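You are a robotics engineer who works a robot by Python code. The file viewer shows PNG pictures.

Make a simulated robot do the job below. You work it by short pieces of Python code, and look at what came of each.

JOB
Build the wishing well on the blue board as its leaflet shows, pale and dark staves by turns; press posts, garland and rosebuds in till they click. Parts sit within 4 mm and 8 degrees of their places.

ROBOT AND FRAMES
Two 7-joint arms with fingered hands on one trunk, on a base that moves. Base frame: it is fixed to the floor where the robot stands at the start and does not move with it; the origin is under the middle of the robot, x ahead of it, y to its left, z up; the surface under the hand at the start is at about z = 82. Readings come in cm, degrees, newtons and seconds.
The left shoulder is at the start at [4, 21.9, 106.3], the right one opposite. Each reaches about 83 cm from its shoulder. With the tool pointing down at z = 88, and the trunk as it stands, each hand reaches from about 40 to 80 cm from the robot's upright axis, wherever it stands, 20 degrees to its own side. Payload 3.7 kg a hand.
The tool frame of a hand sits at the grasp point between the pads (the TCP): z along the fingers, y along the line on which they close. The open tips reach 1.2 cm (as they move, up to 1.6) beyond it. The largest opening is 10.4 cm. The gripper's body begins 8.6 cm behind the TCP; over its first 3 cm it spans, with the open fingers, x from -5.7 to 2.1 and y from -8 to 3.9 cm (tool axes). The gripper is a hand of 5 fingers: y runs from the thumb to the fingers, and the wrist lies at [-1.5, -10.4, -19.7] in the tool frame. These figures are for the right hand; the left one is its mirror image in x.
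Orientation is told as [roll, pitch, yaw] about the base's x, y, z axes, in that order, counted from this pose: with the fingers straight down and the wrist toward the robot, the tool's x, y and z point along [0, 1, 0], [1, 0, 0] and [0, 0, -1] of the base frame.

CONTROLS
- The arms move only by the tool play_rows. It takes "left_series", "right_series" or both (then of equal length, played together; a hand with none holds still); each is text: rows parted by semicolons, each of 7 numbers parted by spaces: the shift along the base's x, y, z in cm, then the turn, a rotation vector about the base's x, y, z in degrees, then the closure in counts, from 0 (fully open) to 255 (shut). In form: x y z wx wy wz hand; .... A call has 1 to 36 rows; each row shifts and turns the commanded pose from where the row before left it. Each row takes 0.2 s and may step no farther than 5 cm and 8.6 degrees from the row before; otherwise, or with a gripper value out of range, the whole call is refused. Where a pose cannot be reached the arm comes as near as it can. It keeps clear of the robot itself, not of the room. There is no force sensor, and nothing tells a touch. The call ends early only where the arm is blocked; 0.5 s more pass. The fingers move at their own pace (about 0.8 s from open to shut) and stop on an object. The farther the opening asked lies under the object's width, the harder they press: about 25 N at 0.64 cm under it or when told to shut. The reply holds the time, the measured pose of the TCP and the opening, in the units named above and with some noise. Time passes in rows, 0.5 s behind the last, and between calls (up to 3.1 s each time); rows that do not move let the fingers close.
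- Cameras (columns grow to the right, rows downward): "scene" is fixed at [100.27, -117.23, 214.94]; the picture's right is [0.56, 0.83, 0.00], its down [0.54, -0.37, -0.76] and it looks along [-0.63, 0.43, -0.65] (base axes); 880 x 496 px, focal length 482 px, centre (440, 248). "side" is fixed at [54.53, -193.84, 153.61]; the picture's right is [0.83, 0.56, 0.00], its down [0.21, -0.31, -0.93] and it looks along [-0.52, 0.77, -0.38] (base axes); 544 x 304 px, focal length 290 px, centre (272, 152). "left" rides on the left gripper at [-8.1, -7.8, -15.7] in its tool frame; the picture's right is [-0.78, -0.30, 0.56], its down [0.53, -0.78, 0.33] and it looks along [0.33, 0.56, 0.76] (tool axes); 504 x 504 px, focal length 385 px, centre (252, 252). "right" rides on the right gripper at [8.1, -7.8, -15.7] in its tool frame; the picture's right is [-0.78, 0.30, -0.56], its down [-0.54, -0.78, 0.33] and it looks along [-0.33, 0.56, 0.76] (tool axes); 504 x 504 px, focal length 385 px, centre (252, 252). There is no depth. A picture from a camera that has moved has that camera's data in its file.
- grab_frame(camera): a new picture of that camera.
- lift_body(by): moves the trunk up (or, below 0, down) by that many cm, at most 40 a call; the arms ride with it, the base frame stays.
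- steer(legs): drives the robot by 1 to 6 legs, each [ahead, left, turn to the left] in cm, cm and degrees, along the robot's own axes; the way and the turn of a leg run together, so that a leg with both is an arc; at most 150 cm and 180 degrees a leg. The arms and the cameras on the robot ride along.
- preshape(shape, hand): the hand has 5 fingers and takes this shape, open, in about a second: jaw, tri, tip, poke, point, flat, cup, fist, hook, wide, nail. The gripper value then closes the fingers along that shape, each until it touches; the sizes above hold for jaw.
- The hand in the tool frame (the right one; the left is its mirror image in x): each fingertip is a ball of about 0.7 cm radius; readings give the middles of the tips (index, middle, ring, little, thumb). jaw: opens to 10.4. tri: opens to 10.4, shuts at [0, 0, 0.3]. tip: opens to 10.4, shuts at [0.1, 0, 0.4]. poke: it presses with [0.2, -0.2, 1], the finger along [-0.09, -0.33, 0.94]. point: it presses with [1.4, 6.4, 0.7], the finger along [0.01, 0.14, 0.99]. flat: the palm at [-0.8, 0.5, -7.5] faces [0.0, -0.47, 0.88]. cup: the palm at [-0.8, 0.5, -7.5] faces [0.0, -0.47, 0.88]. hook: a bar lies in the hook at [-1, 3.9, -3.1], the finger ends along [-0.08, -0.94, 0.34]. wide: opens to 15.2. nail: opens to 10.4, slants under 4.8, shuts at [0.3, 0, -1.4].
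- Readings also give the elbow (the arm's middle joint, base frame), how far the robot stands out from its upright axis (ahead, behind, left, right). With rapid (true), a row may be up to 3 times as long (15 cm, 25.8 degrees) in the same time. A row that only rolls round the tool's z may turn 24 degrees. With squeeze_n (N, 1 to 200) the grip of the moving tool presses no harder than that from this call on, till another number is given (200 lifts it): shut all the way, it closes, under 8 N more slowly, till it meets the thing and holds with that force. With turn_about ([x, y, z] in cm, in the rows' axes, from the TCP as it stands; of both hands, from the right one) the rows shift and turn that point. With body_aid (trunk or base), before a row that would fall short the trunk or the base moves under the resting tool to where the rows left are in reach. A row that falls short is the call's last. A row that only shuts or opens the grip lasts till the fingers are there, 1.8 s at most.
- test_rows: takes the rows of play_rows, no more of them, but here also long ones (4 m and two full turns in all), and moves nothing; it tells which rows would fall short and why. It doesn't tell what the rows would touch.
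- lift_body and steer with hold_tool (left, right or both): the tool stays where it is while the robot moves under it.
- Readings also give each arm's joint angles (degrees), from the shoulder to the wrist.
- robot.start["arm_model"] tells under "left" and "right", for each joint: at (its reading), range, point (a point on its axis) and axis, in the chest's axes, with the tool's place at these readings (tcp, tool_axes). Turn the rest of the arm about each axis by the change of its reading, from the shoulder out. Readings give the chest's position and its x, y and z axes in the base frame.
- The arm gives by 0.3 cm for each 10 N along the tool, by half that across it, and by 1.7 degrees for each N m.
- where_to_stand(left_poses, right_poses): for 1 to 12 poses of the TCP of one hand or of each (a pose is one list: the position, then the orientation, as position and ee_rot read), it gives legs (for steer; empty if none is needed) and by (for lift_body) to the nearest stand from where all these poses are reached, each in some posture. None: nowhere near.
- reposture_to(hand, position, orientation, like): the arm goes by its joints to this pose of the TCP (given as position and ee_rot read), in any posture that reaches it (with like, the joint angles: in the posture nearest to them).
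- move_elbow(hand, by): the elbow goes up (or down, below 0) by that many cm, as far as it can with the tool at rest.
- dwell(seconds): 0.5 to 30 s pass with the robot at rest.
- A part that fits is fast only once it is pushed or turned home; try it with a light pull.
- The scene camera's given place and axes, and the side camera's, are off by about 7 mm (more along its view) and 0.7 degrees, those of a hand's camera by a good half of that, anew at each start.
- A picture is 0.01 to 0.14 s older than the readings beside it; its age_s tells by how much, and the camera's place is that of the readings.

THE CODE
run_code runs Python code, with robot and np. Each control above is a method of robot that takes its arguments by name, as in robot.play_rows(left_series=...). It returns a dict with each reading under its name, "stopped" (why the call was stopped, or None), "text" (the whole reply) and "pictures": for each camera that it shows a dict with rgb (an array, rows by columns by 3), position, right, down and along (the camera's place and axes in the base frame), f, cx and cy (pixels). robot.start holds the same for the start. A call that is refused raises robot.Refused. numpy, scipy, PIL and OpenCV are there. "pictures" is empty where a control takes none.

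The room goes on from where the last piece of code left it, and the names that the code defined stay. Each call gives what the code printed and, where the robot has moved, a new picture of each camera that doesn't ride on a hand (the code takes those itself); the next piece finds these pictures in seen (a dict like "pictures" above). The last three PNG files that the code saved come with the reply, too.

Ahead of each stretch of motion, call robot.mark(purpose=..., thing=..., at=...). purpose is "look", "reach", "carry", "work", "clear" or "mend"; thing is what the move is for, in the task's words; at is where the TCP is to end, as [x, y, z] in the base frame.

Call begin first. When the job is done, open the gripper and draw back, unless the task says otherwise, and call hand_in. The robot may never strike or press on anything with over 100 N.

Request:
begin()

```text
The code runs in /workdir/runs/start0.
t: 0.0
left_position: [31.48, 47.73, 112.36]
left_ee_rot: [0.0, 0.1, 0.0]
left_opening: 10.36
left_shape: jaw
left_fingertips: [[-0.61, 5.79, 0.29], [1.13, 5.83, 0.35], [2.86, 6.03, 0.0], [4.33, 5.74, -1.91], [0.08, -5.87, 0.19]]
left_joint angles: [48.1, 109.7, -8.7, 102.9, 109.4, -88.6, 9.2]
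left_elbow: [-1.98, 52.02, 114.62]
right_position: [42.52, 0.8, 110.91]
right_ee_rot: [0.0, 0.0, 0.1]
right_opening: 10.37
right_shape: jaw
right_fingertips: [[0.58, 5.8, 0.26], [-1.08, 5.92, 0.41], [-2.77, 5.93, 0.07], [-4.31, 5.66, -1.85], [0.04, -5.91, 0.18]]
right_joint angles: [116.3, 15.2, -72.2, 98.7, -98.3, 106.1, -99.2]
right_elbow: [31.6, -28.34, 120.56]
trunk travel left (down, up): [-30.0, 17.1]
robot x, y, heading: [0.16, 0.29, 0.1]
stands out: [50.2, 39.9, 58.7, 34.5]
chest position: [0.0, 0.2, 106.25]
chest axes: [[1.0, 0.0, -0.0004], [0.0, 1.0, -0.0021], [0.0004, 0.0021, 1.0]]
at 0 s; pictures: scene, side
```

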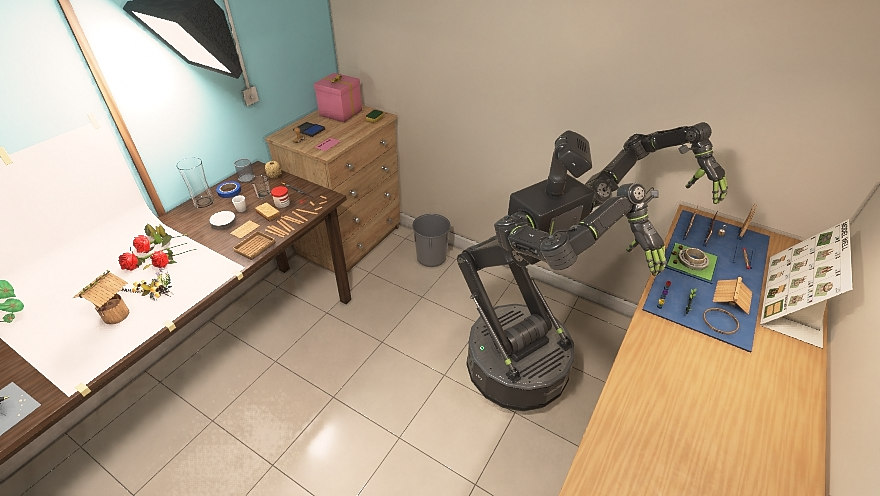

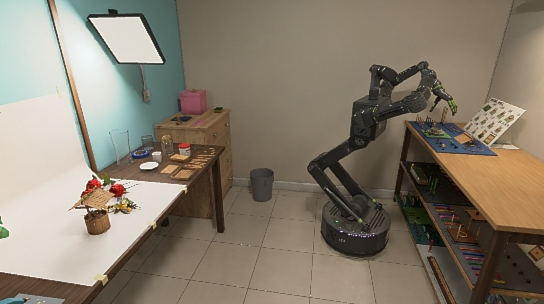

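```python
from PIL import Image
import numpy as np, cv2
print(robot.start.keys())
print(robot.start['arm_model'])
L=robot.grab_frame(camera='left'); R=robot.grab_frame(camera='right')
print(L.keys(), L['text'])
for n,p in (('left',L),('right',R)):
    d=p['pictures'][n]
    print({k:v for k,v in d.items() if k!='rgb'})
    Image.fromarray(d['rgb']).resize((1008,1008),Image.LANCZOS).save(n+'.png')
S=robot.start['pictures']['scene']
Image.fromarray(S['rgb'][180:370,620:880]).resize((1560,1140),Image.LANCZOS).save('s.png')
```

```text
dict_keys(['stopped', 'text', 't', 'left_position', 'left_ee_rot', 'left_opening', 'left_shape', 'left_fingertips', 'left_joint angles', 'left_elbow', 'right_position', 'right_ee_rot', 'right_opening', 'right_shape', 'right_fingertips', 'right_joint angles', 'right_elbow', 'trunk travel left (down, up)', 'robot x, y, heading', 'stands out', 'chest position', 'chest axes', 'pictures', 'arm_model'])
{'left': {'at': [48.08, 109.68, -8.69, 102.9, 109.41, -88.59, 9.2], 'range': [[-66.0, 170.0], [-23.0, 147.0], [-147.0, 147.0], [2.0, 144.0], [-164.0, 164.0], [-115.0, 115.0], [-172.0, 172.0]], 'point': [[3.96, 14.84, 0.09], [3.96, 21.69, 0.11], [1.57, 30.65, 2.26], [-2.46, 51.65, 8.58], [4.92, 51.99, 14.69], [20.9, 48.77, 26.12], [24.21, 48.78, 21.73]], 'axis': [[0.0, -1.0, -0.0021], [0.6678, -0.0015, 0.7443], [0.2507, -0.9411, -0.2268], [0.5919, 0.3344, -0.7334], [-0.8027, 0.1618, -0.574], [-0.1276, -0.9868, -0.0997], [-0.6022, -0.0028, 0.7984]], 'slides': [False, False, False, False, False, False, False], 'tcp': [31.35, 47.34, 6.39], 'tool_axes': [[-0.0001, 1.0, 0.0035], [1.0, 0.0001, 0.0004], [0.0004, 0.0035, -1.0]]}, 'right': {'at': [116.27, 15.21, -72.2, 98.73, -98.32, 106.1, -99.24], 'range': [[-66.0, 170.0], [-23.0, 147.0], [-147.0, 147.0], [2.0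, 144.0], [-164.0, 164.0], [-115.0, 115.0], [-172.0, 172.0]], 'point': [[3.96, -15.28, 0.03], [3.96, -22.13, 0.01], [12.19, -24.64, 4.08], [31.58, -28.65, 14.33], [32.91, -20.01, 18.26], [32.04, -1.15, 24.58], [35.35, -1.14, 20.19]], 'axis': [[0.0, -1.0, -0.0021], [0.443, 0.0018, -0.8965], [0.8651, -0.2632, 0.4269], [-0.4936, -0.2967, 0.8175], [-0.0438, 0.9473, 0.3174], [-0.788, 0.1625, -0.5938], [0.6021, 0.0026, -0.7984]], 'slides': [False, False, False, False, False, False, False], 'tcp': [42.49, 0.41, 4.87], 'tool_axes': [[0.0, 1.0, 0.0033], [1.0, 0.0, 0.0004], [0.0004, 0.0033, -1.0]]}}
dict_keys(['stopped', 'text', 'taken', 'pictures']) taken
{'position': array([ 23.54,  39.79, 128.07]), 'right': array([-0.2972, -0.7767, -0.5554]), 'down': array([-0.7777,  0.5343, -0.3311]), 'along': array([ 0.554 ,  0.3335, -0.7627]), 'f': 385.0, 'cx': 252.0, 'cy': 252.0, 'age_s': 0.032}
{'position': array([ 34.78,   9.03, 126.72]), 'right': array([ 0.2964, -0.7761,  0.5565]), 'down': array([-0.7765, -0.535 , -0.3327]), 'along': array([ 0.556 , -0.3337, -0.7613]), 'f': 385.0, 'cx': 252.0, 'cy': 252.0, 'age_s': 0.032}
at 0 s; pictures: left.png, right.png, s.png
```

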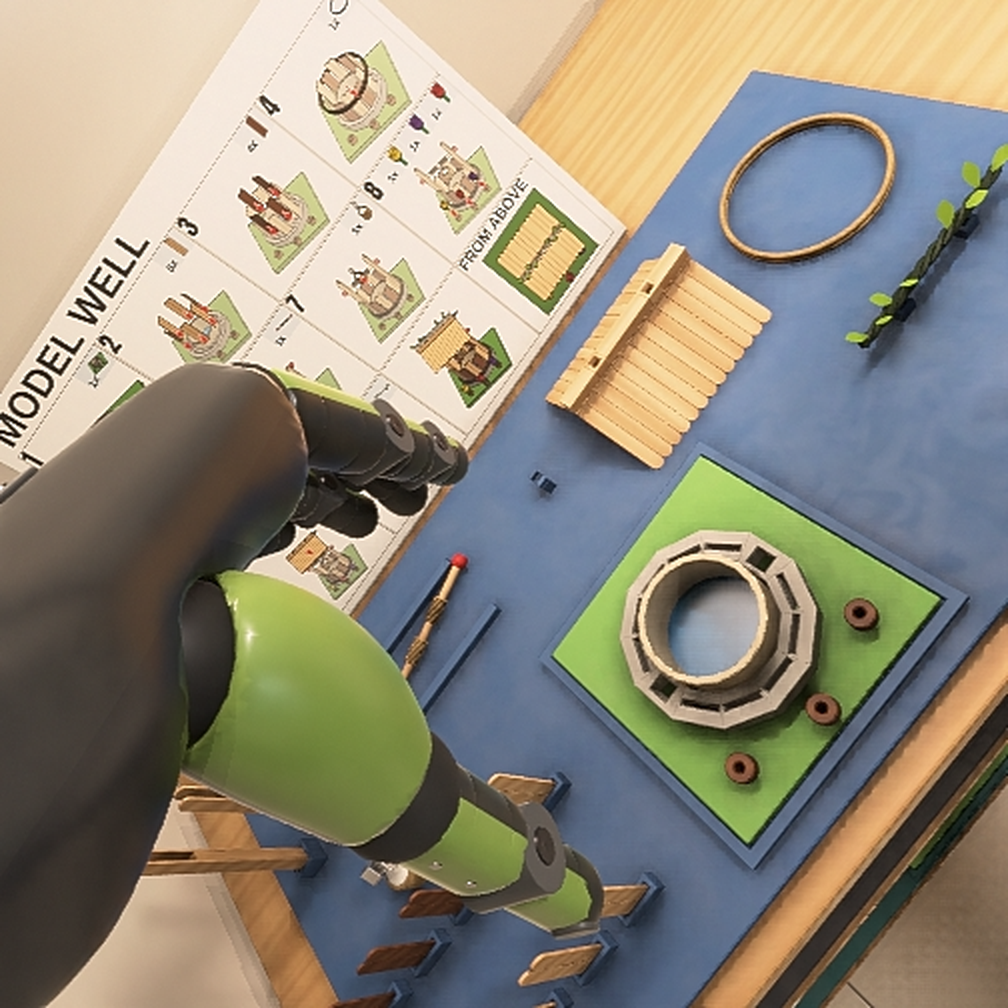

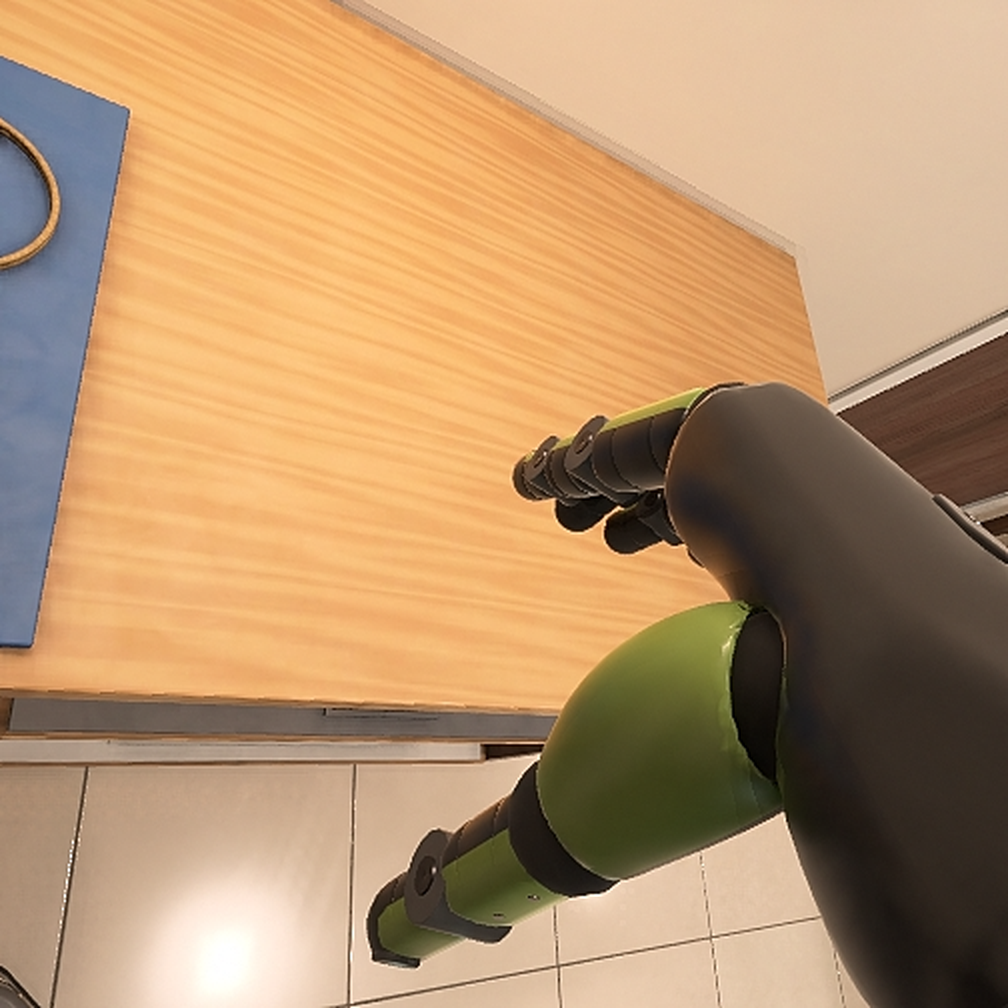

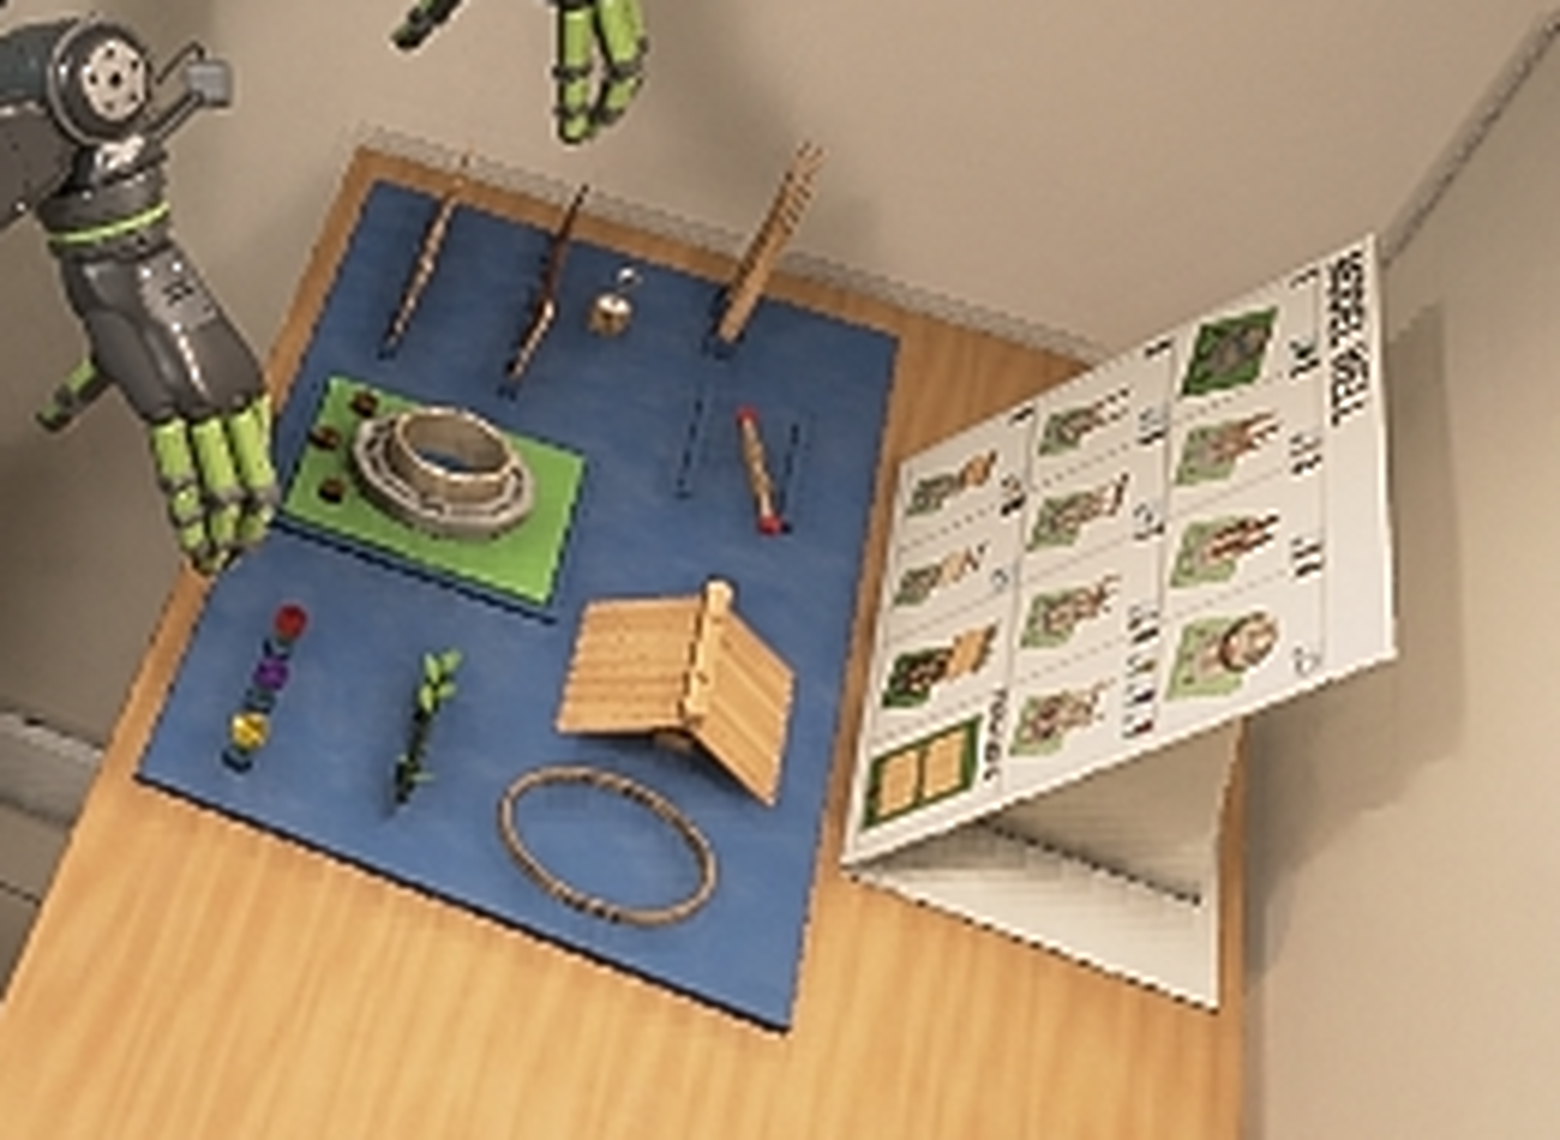

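```python
from scipy.spatial.transform import Rotation as Rot
from PIL import ImageDraw
def cam(name,n=1):
    ds=[robot.grab_frame(camera=name)['pictures'][name] for _ in range(n)]
    d=dict(ds[-1])
    if n>1:
        d['rgb']=np.mean([x['rgb'].astype(float) for x in ds],0).round().astype(np.uint8)
        for k in ('position','right','down','along'): d[k]=np.mean([x[k] for x in ds],0)
    return d
def proj(d,P):
    P=np.asarray(P,float); v=P-d['position']
    z=v@d['along']
    return np.stack([d['cx']+d['f']*(v@d['right'])/z, d['cy']+d['f']*(v@d['down'])/z],-1)
def ray(d,u,v):
    r=d['along']+(u-d['cx'])/d['f']*d['right']+(v-d['cy'])/d['f']*d['down']
    return r/np.linalg.norm(r)
def onz(d,u,v,z):
    r=ray(d,u,v); return d['position']+r*(z-d['position'][2])/r[2]
def tri(obs):
    A=np.zeros((3,3));b=np.zeros(3)
    for d,u,v in obs:
        r=ray(d,u,v);M=np.eye(3)-np.outer(r,r);A+=M;b+=M@d['position']
    P=np.linalg.solve(A,b)
    return P,[np.round(proj(d,P)-[u,v],1) for d,u,v in obs]
def warp(d,O,U,V,w,h,s):
    # O corner, U,V unit axes; s px per cm
    uu,vv=np.meshgrid((np.arange(int(w*s))+.5)/s,(np.arange(int(h*s))+.5)/s)
    P=np.asarray(O,float)+uu[...,None]*np.asarray(U,float)+vv[...,None]*np.asarray(V,float)
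    q=(proj(d,P)-0.5).astype(np.float32)
    return cv2.remap(d['rgb'],q[...,0],q[...,1],cv2.INTER_CUBIC)
def top(d,x0,x1,y0,y1,z,s,grid=5):
    im=Image.fromarray(warp(d,[x1,y1,z],[0,-1,0],[-1,0,0],y1-y0,x1-x0,s))
    dr=ImageDraw.Draw(im)
    if grid:
        for x in np.arange(np.ceil(x0/grid)*grid,x1,grid):
            dr.line([(0,(x1-x)*s),(12,(x1-x)*s)],fill='red'); dr.text((14,(x1-x)*s-5),f'{x:g}',fill='red')
            for y in np.arange(np.ceil(y0/grid)*grid,y1,grid):
                a,b=(y1-y)*s,(x1-x)*s; dr.line([(a-3,b),(a+3,b)],fill='red'); dr.line([(a,b-3),(a,b+3)],fill='red')
        for y in np.arange(np.ceil(y0/grid)*grid,y1,grid):
            dr.line([((y1-y)*s,0),((y1-y)*s,12)],fill='red'); dr.text(((y1-y)*s-5,14),f'{y:g}',fill='red')
    return im
def crop(d,u0,v0,u1,v1,k,tick=10):
    im=Image.fromarray(d['rgb'][v0:v1,u0:u1]).resize((int((u1-u0)*k),int((v1-v0)*k)),Image.BICUBIC)
    dr=ImageDraw.Draw(im)
    if tick:
        for u in range(-(-u0//tick)*tick,u1,tick):
            dr.line([((u-u0)*k,0),((u-u0)*k,6)],fill='red'); dr.text(((u-u0)*k+1,6),str(u),fill='red')
        for v in range(-(-v0//tick)*tick,v1,tick):
            dr.line([(0,(v-v0)*k),(6,(v-v0)*k)],fill='red'); dr.text((8,(v-v0)*k-4),str(v),fill='red')
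    return im
L0=cam('left',6); S0=cam('scene',8); D0=cam('side',8); R0=cam('right',4)
top(L0,25,80,0,70,82.5,16).save('a.png')
top(S0,25,80,0,70,82.5,16).save('b.png')
crop(D0,395,85,544,175,9).save('c.png')
```

```text
at 0 s; pictures: a.png, b.png, c.png
```

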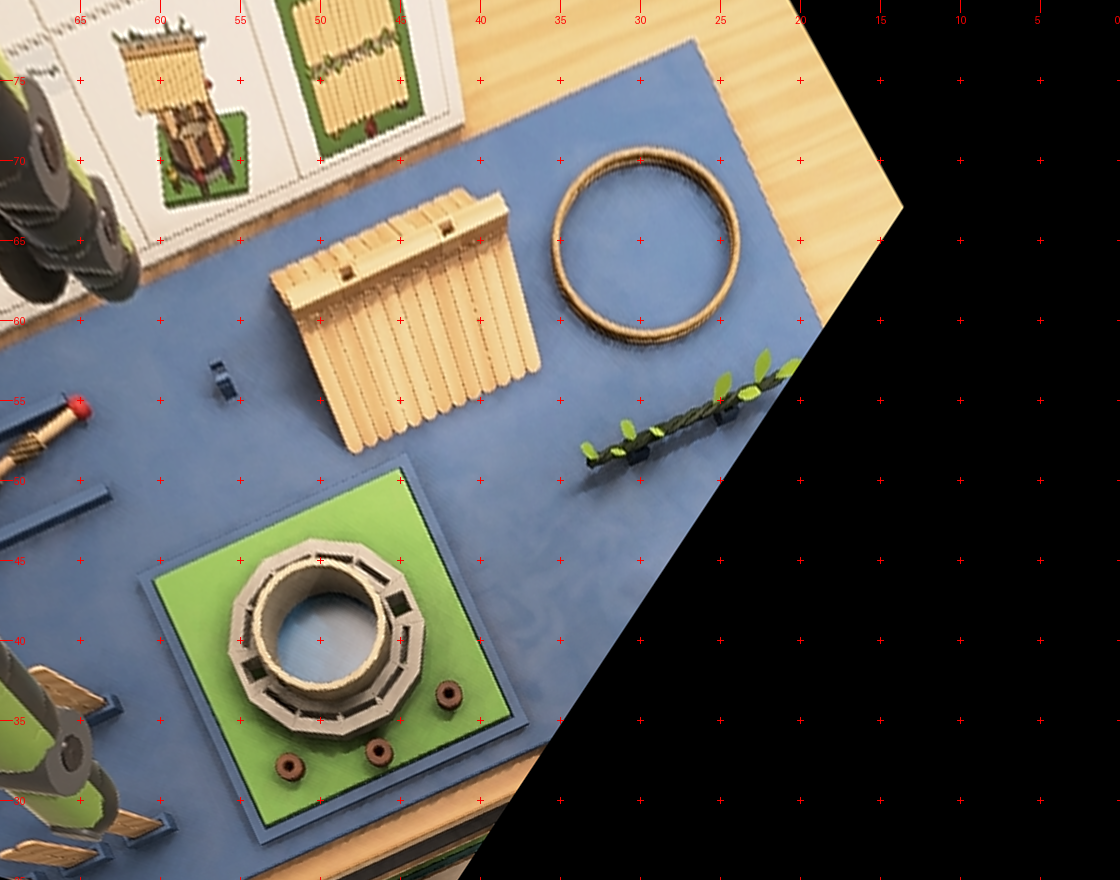

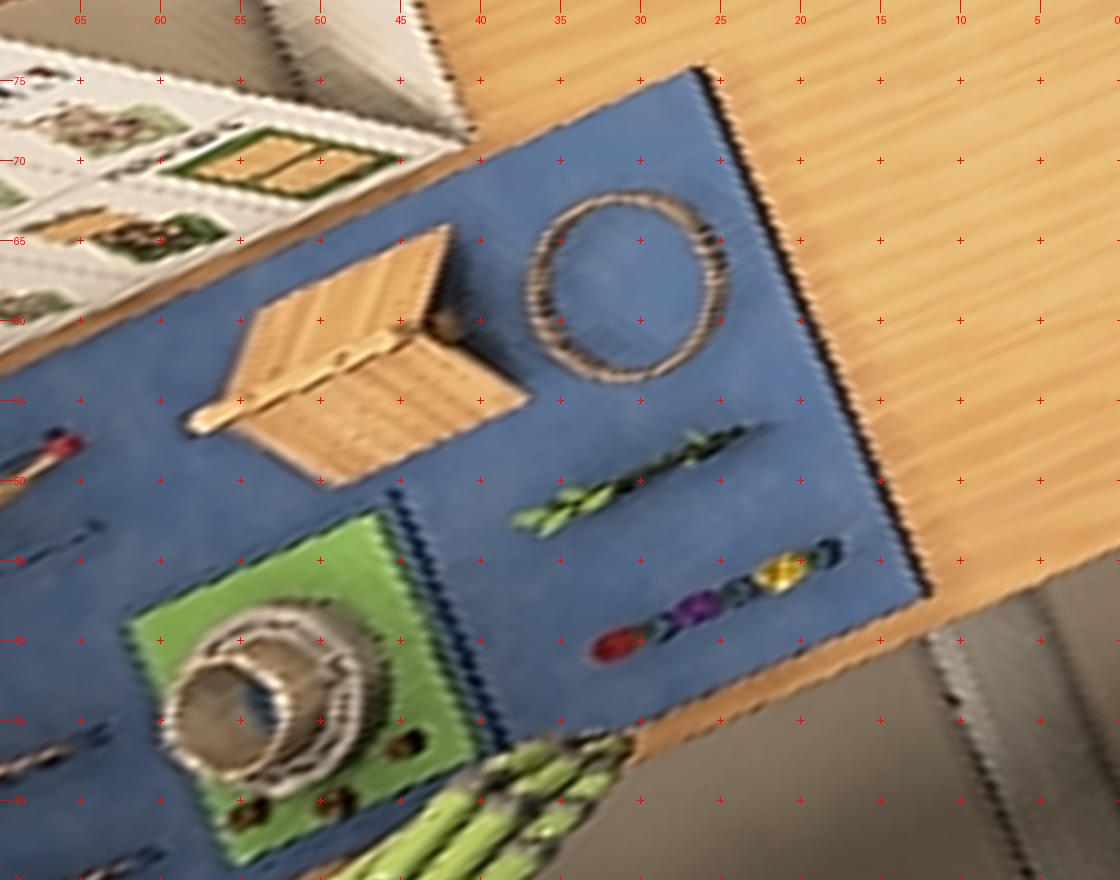

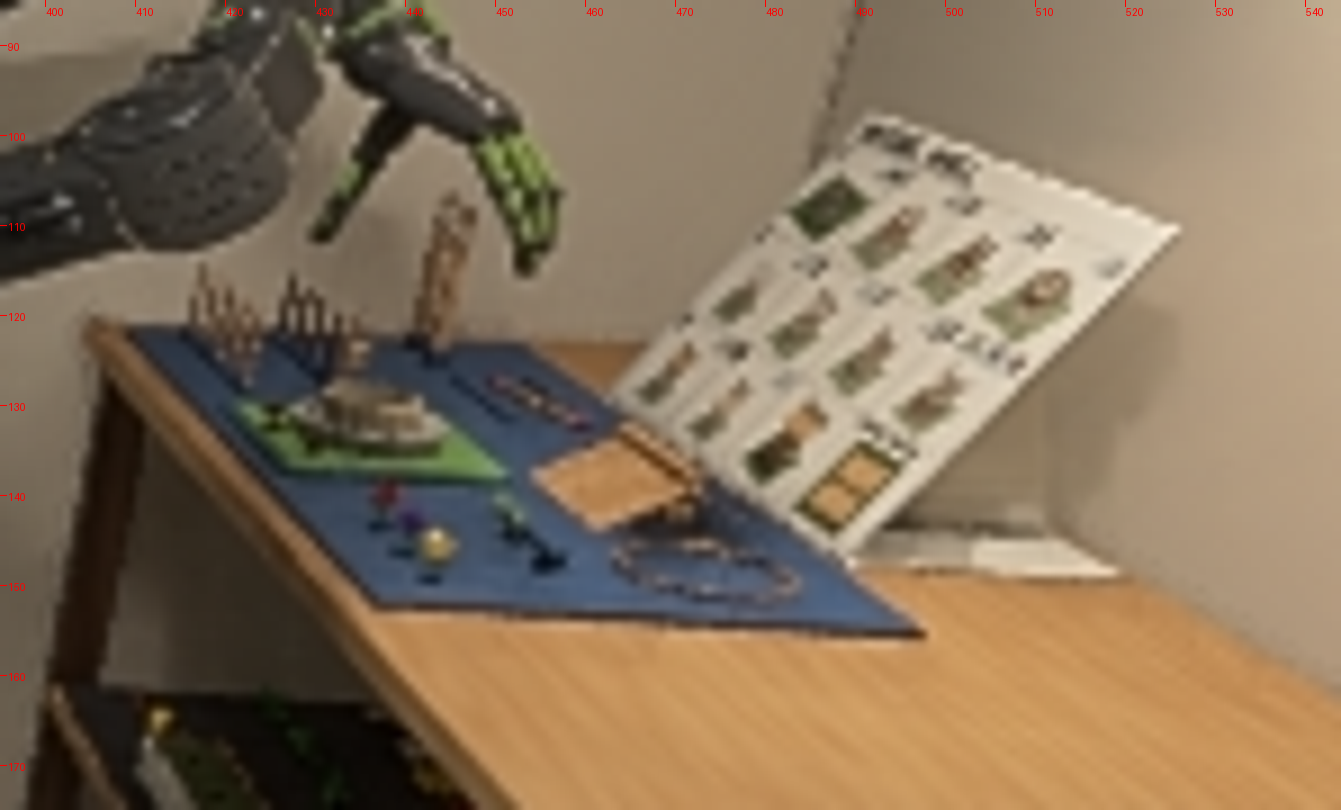

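```python
top(S0,-5,95,0,115,82.5,10).save('b.png')
# leaflet corners by triangulating scene & side
tl=tri([(S0,620+1372/6,180+235/6),(D0,395+870/9,85+115/9)])
tr=tri([(S0,620+1397/6,180+655/6),(D0,395+1180/9,85+228/9)])
br=tri([(S0,620+843/6,180+863/6),(D0,395+850/9,85+565/9),(L0,627/2,235/2)])
bl=tri([(S0,620+902/6,180+463/6),(D0,395+605/9,85+397/9)])
for t in (tl,tr,br,bl): print(t)
im=Image.fromarray(L0['rgb']).resize((504*4,504*4),Image.LANCZOS).rotate(-56,Image.BICUBIC,expand=True)
im.save('/tmp/x.png'); print(im.size)
im.crop((900,0,2600,1300)).save('a.png')
```

```text
(array([ 68.41534334,  84.42398384, 108.67337253]), [array([1. , 1.4]), array([-0.7, -0.5])])
(array([ 85.69228466,  45.91832449, 109.08610821]), [array([1.1, 1.5]), array([-0.8, -0.5])])
(array([72.01914798, 41.0443332 , 82.34091461]), [array([2.9, 2.4]), array([-2. , -0.7]), array([ 0.5, -1.1])])
(array([54.67904324, 78.37294532, 82.84587012]), [array([1.2, 1.8]), array([-0.9, -0.7])])
(2800, 2800)
at 0 s; pictures: b.png, a.png
```

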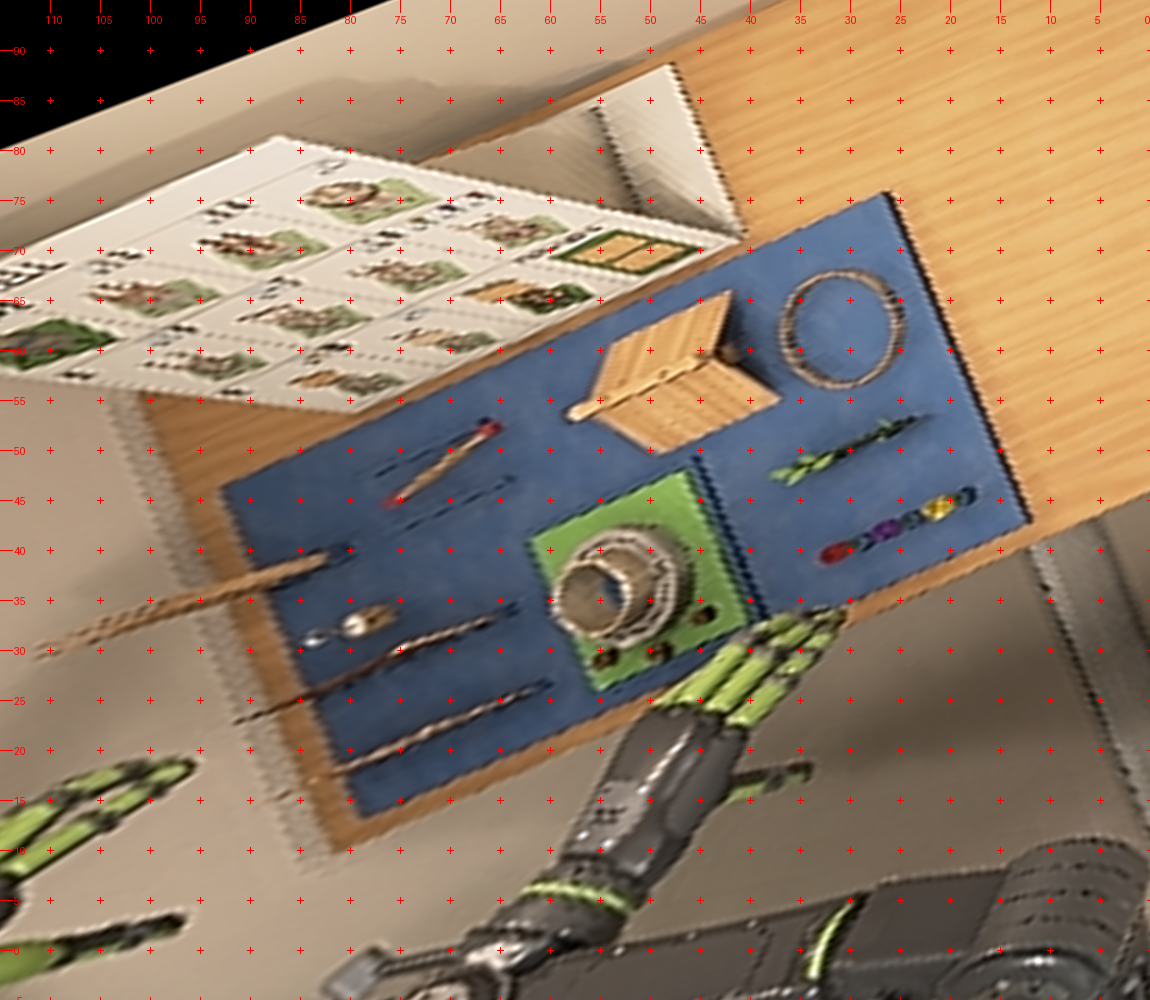

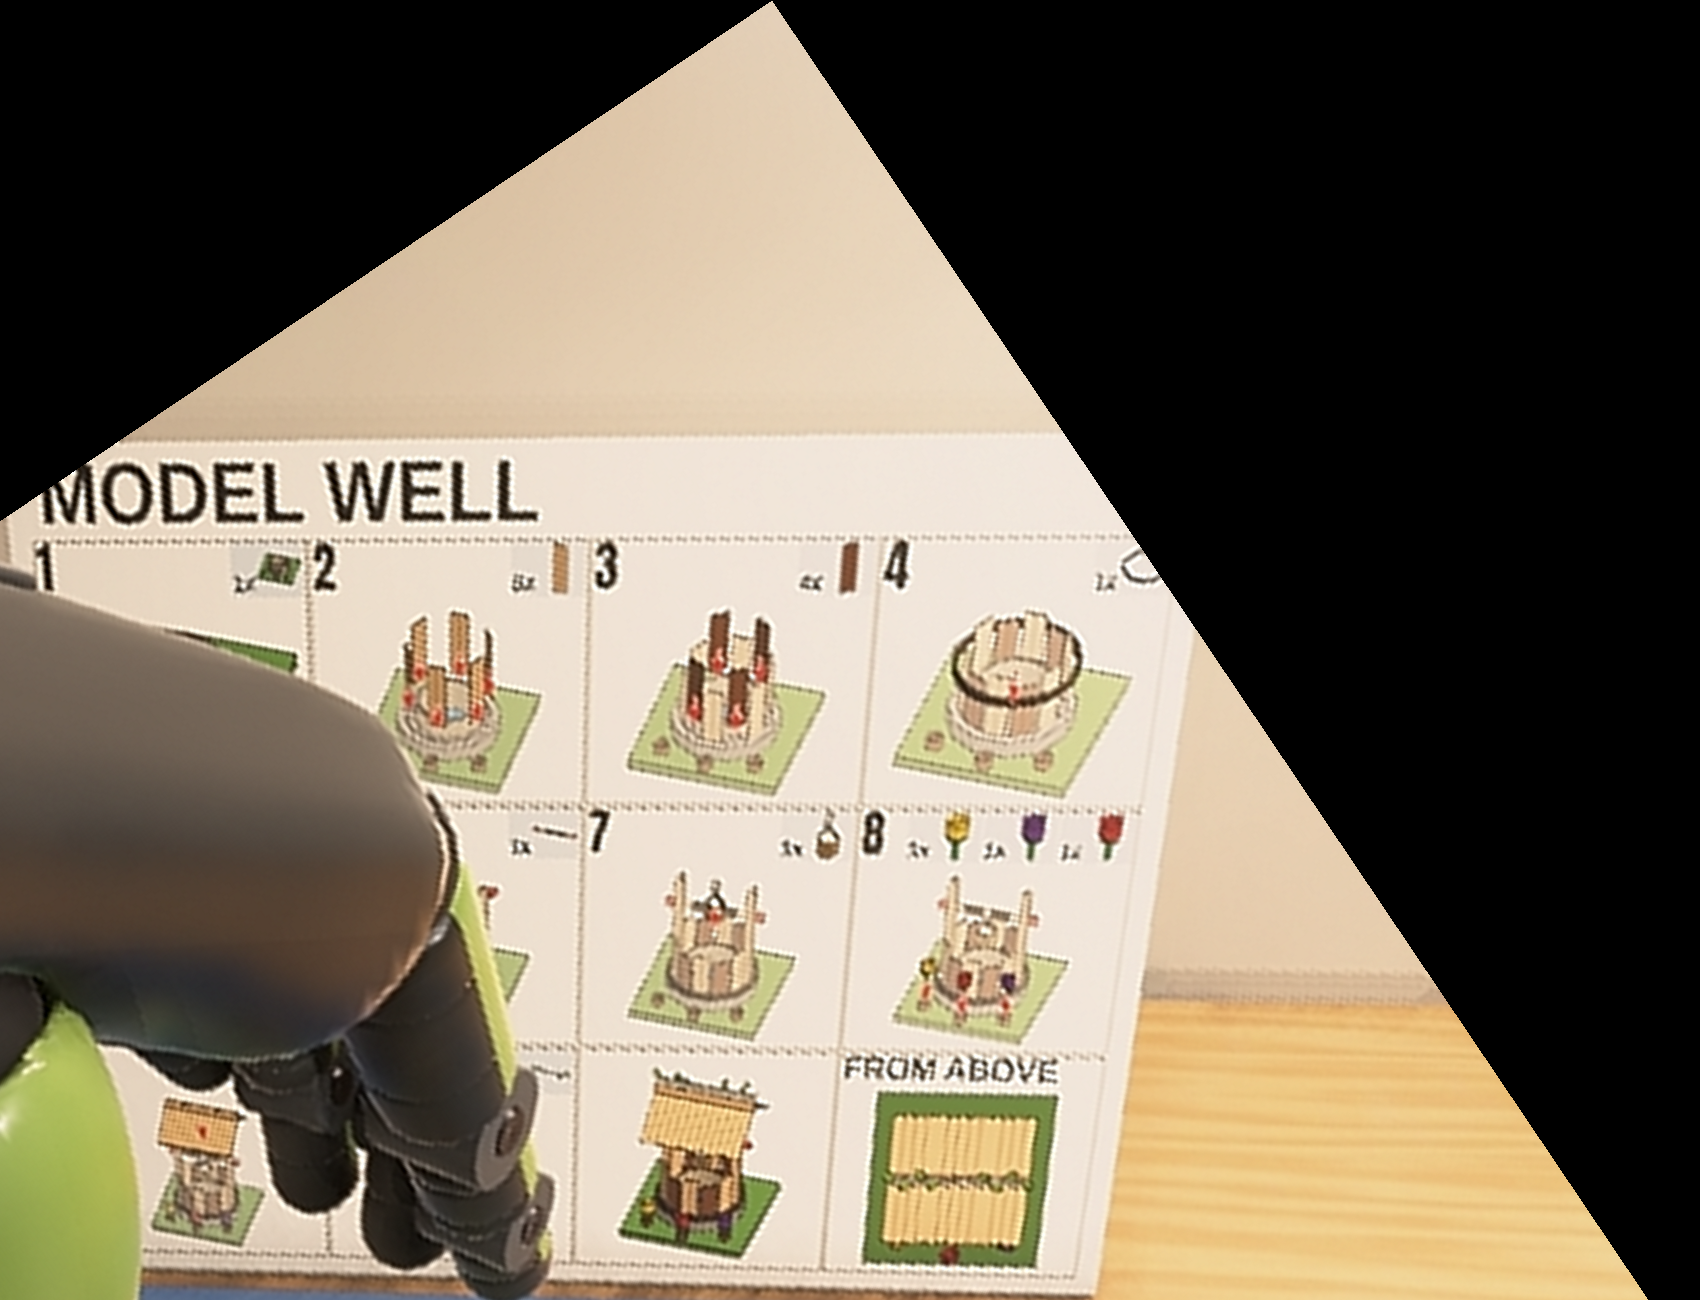

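```python
TH=np.radians(24.0)
U=np.array([np.cos(TH),np.sin(TH),0]);V=np.array([-np.sin(TH),np.cos(TH),0]);Z=np.array([0,0,1.])
def uv(P): P=np.asarray(P);return np.array([P@U,P@V,P[2]])
def W(u,v,z): return u*U+v*V+z*Z
crop(S0,380,190,720,400,4,20).save('a.png')
crop(L0,60,330,380,504,4.5,20).save('b.png')
for p in [(410,226),(470,250),(560,283),(630,312)]: print(uv(onz(S0,*p,0)))
print('posts top',tri([(S0,620+810/6,180+150/6),(D0,395+450/9,85+200/9)]))
print(robot.test_rows(left_series='-5 12 -15 0 0 24 0'))
print(robot.where_to_stand(left_poses=[[*W(48.5,45,90),0,0,24],[*W(48.5,62,90),0,0,24],[*W(69,58,100),0,0,24],[*W(56,29,90),0,0,84],[*W(56,29,90),0,0,-36],[*W(70,2,84),0,0,24],[*W(48,-2,87),0,0,24]]))
```

```text
[-1.20069567e+02  7.53824423e+01 -2.84217094e-14]
[-70.13161327  74.97647691   0.        ]
[-6.19098778 76.98834351  0.        ]
[38.09152571 75.68164118  0.        ]
posts top (array([39.0148855 , 83.05783912, 97.89608077]), [array([1.2, 1.9]), array([-0.9, -0.7])])
{'stopped': None, 'text': 'every row is in reach\nleft fingertips at the last pose, as now bent (base frame): [[31.9, 61.5, 97.2], [31.3, 63.1, 97.1], [30.7, 64.7, 97.5], [29.9, 65.9, 99.4], [21.0, 57.3, 97.3]]', 'every row is in reach': '', 'left fingertips at the last pose, as now bent (base frame)': [[31.9, 61.5, 97.2], [31.3, 63.1, 97.1], [30.7, 64.7, 97.5], [29.9, 65.9, 99.4], [21.0, 57.3, 97.3]], 'pictures': {}}
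{'stopped': None, 'text': 'legs: [[0.0, 15.0, 0.0], [0.0, 0.0, -15.0]]\nby: 0.0', 'legs': [[0.0, 15.0, 0.0], [0.0, 0.0, -15.0]], 'by': 0.0, 'pictures': {}}
at 0 s; pictures: scene, side, a.png, b.png
```

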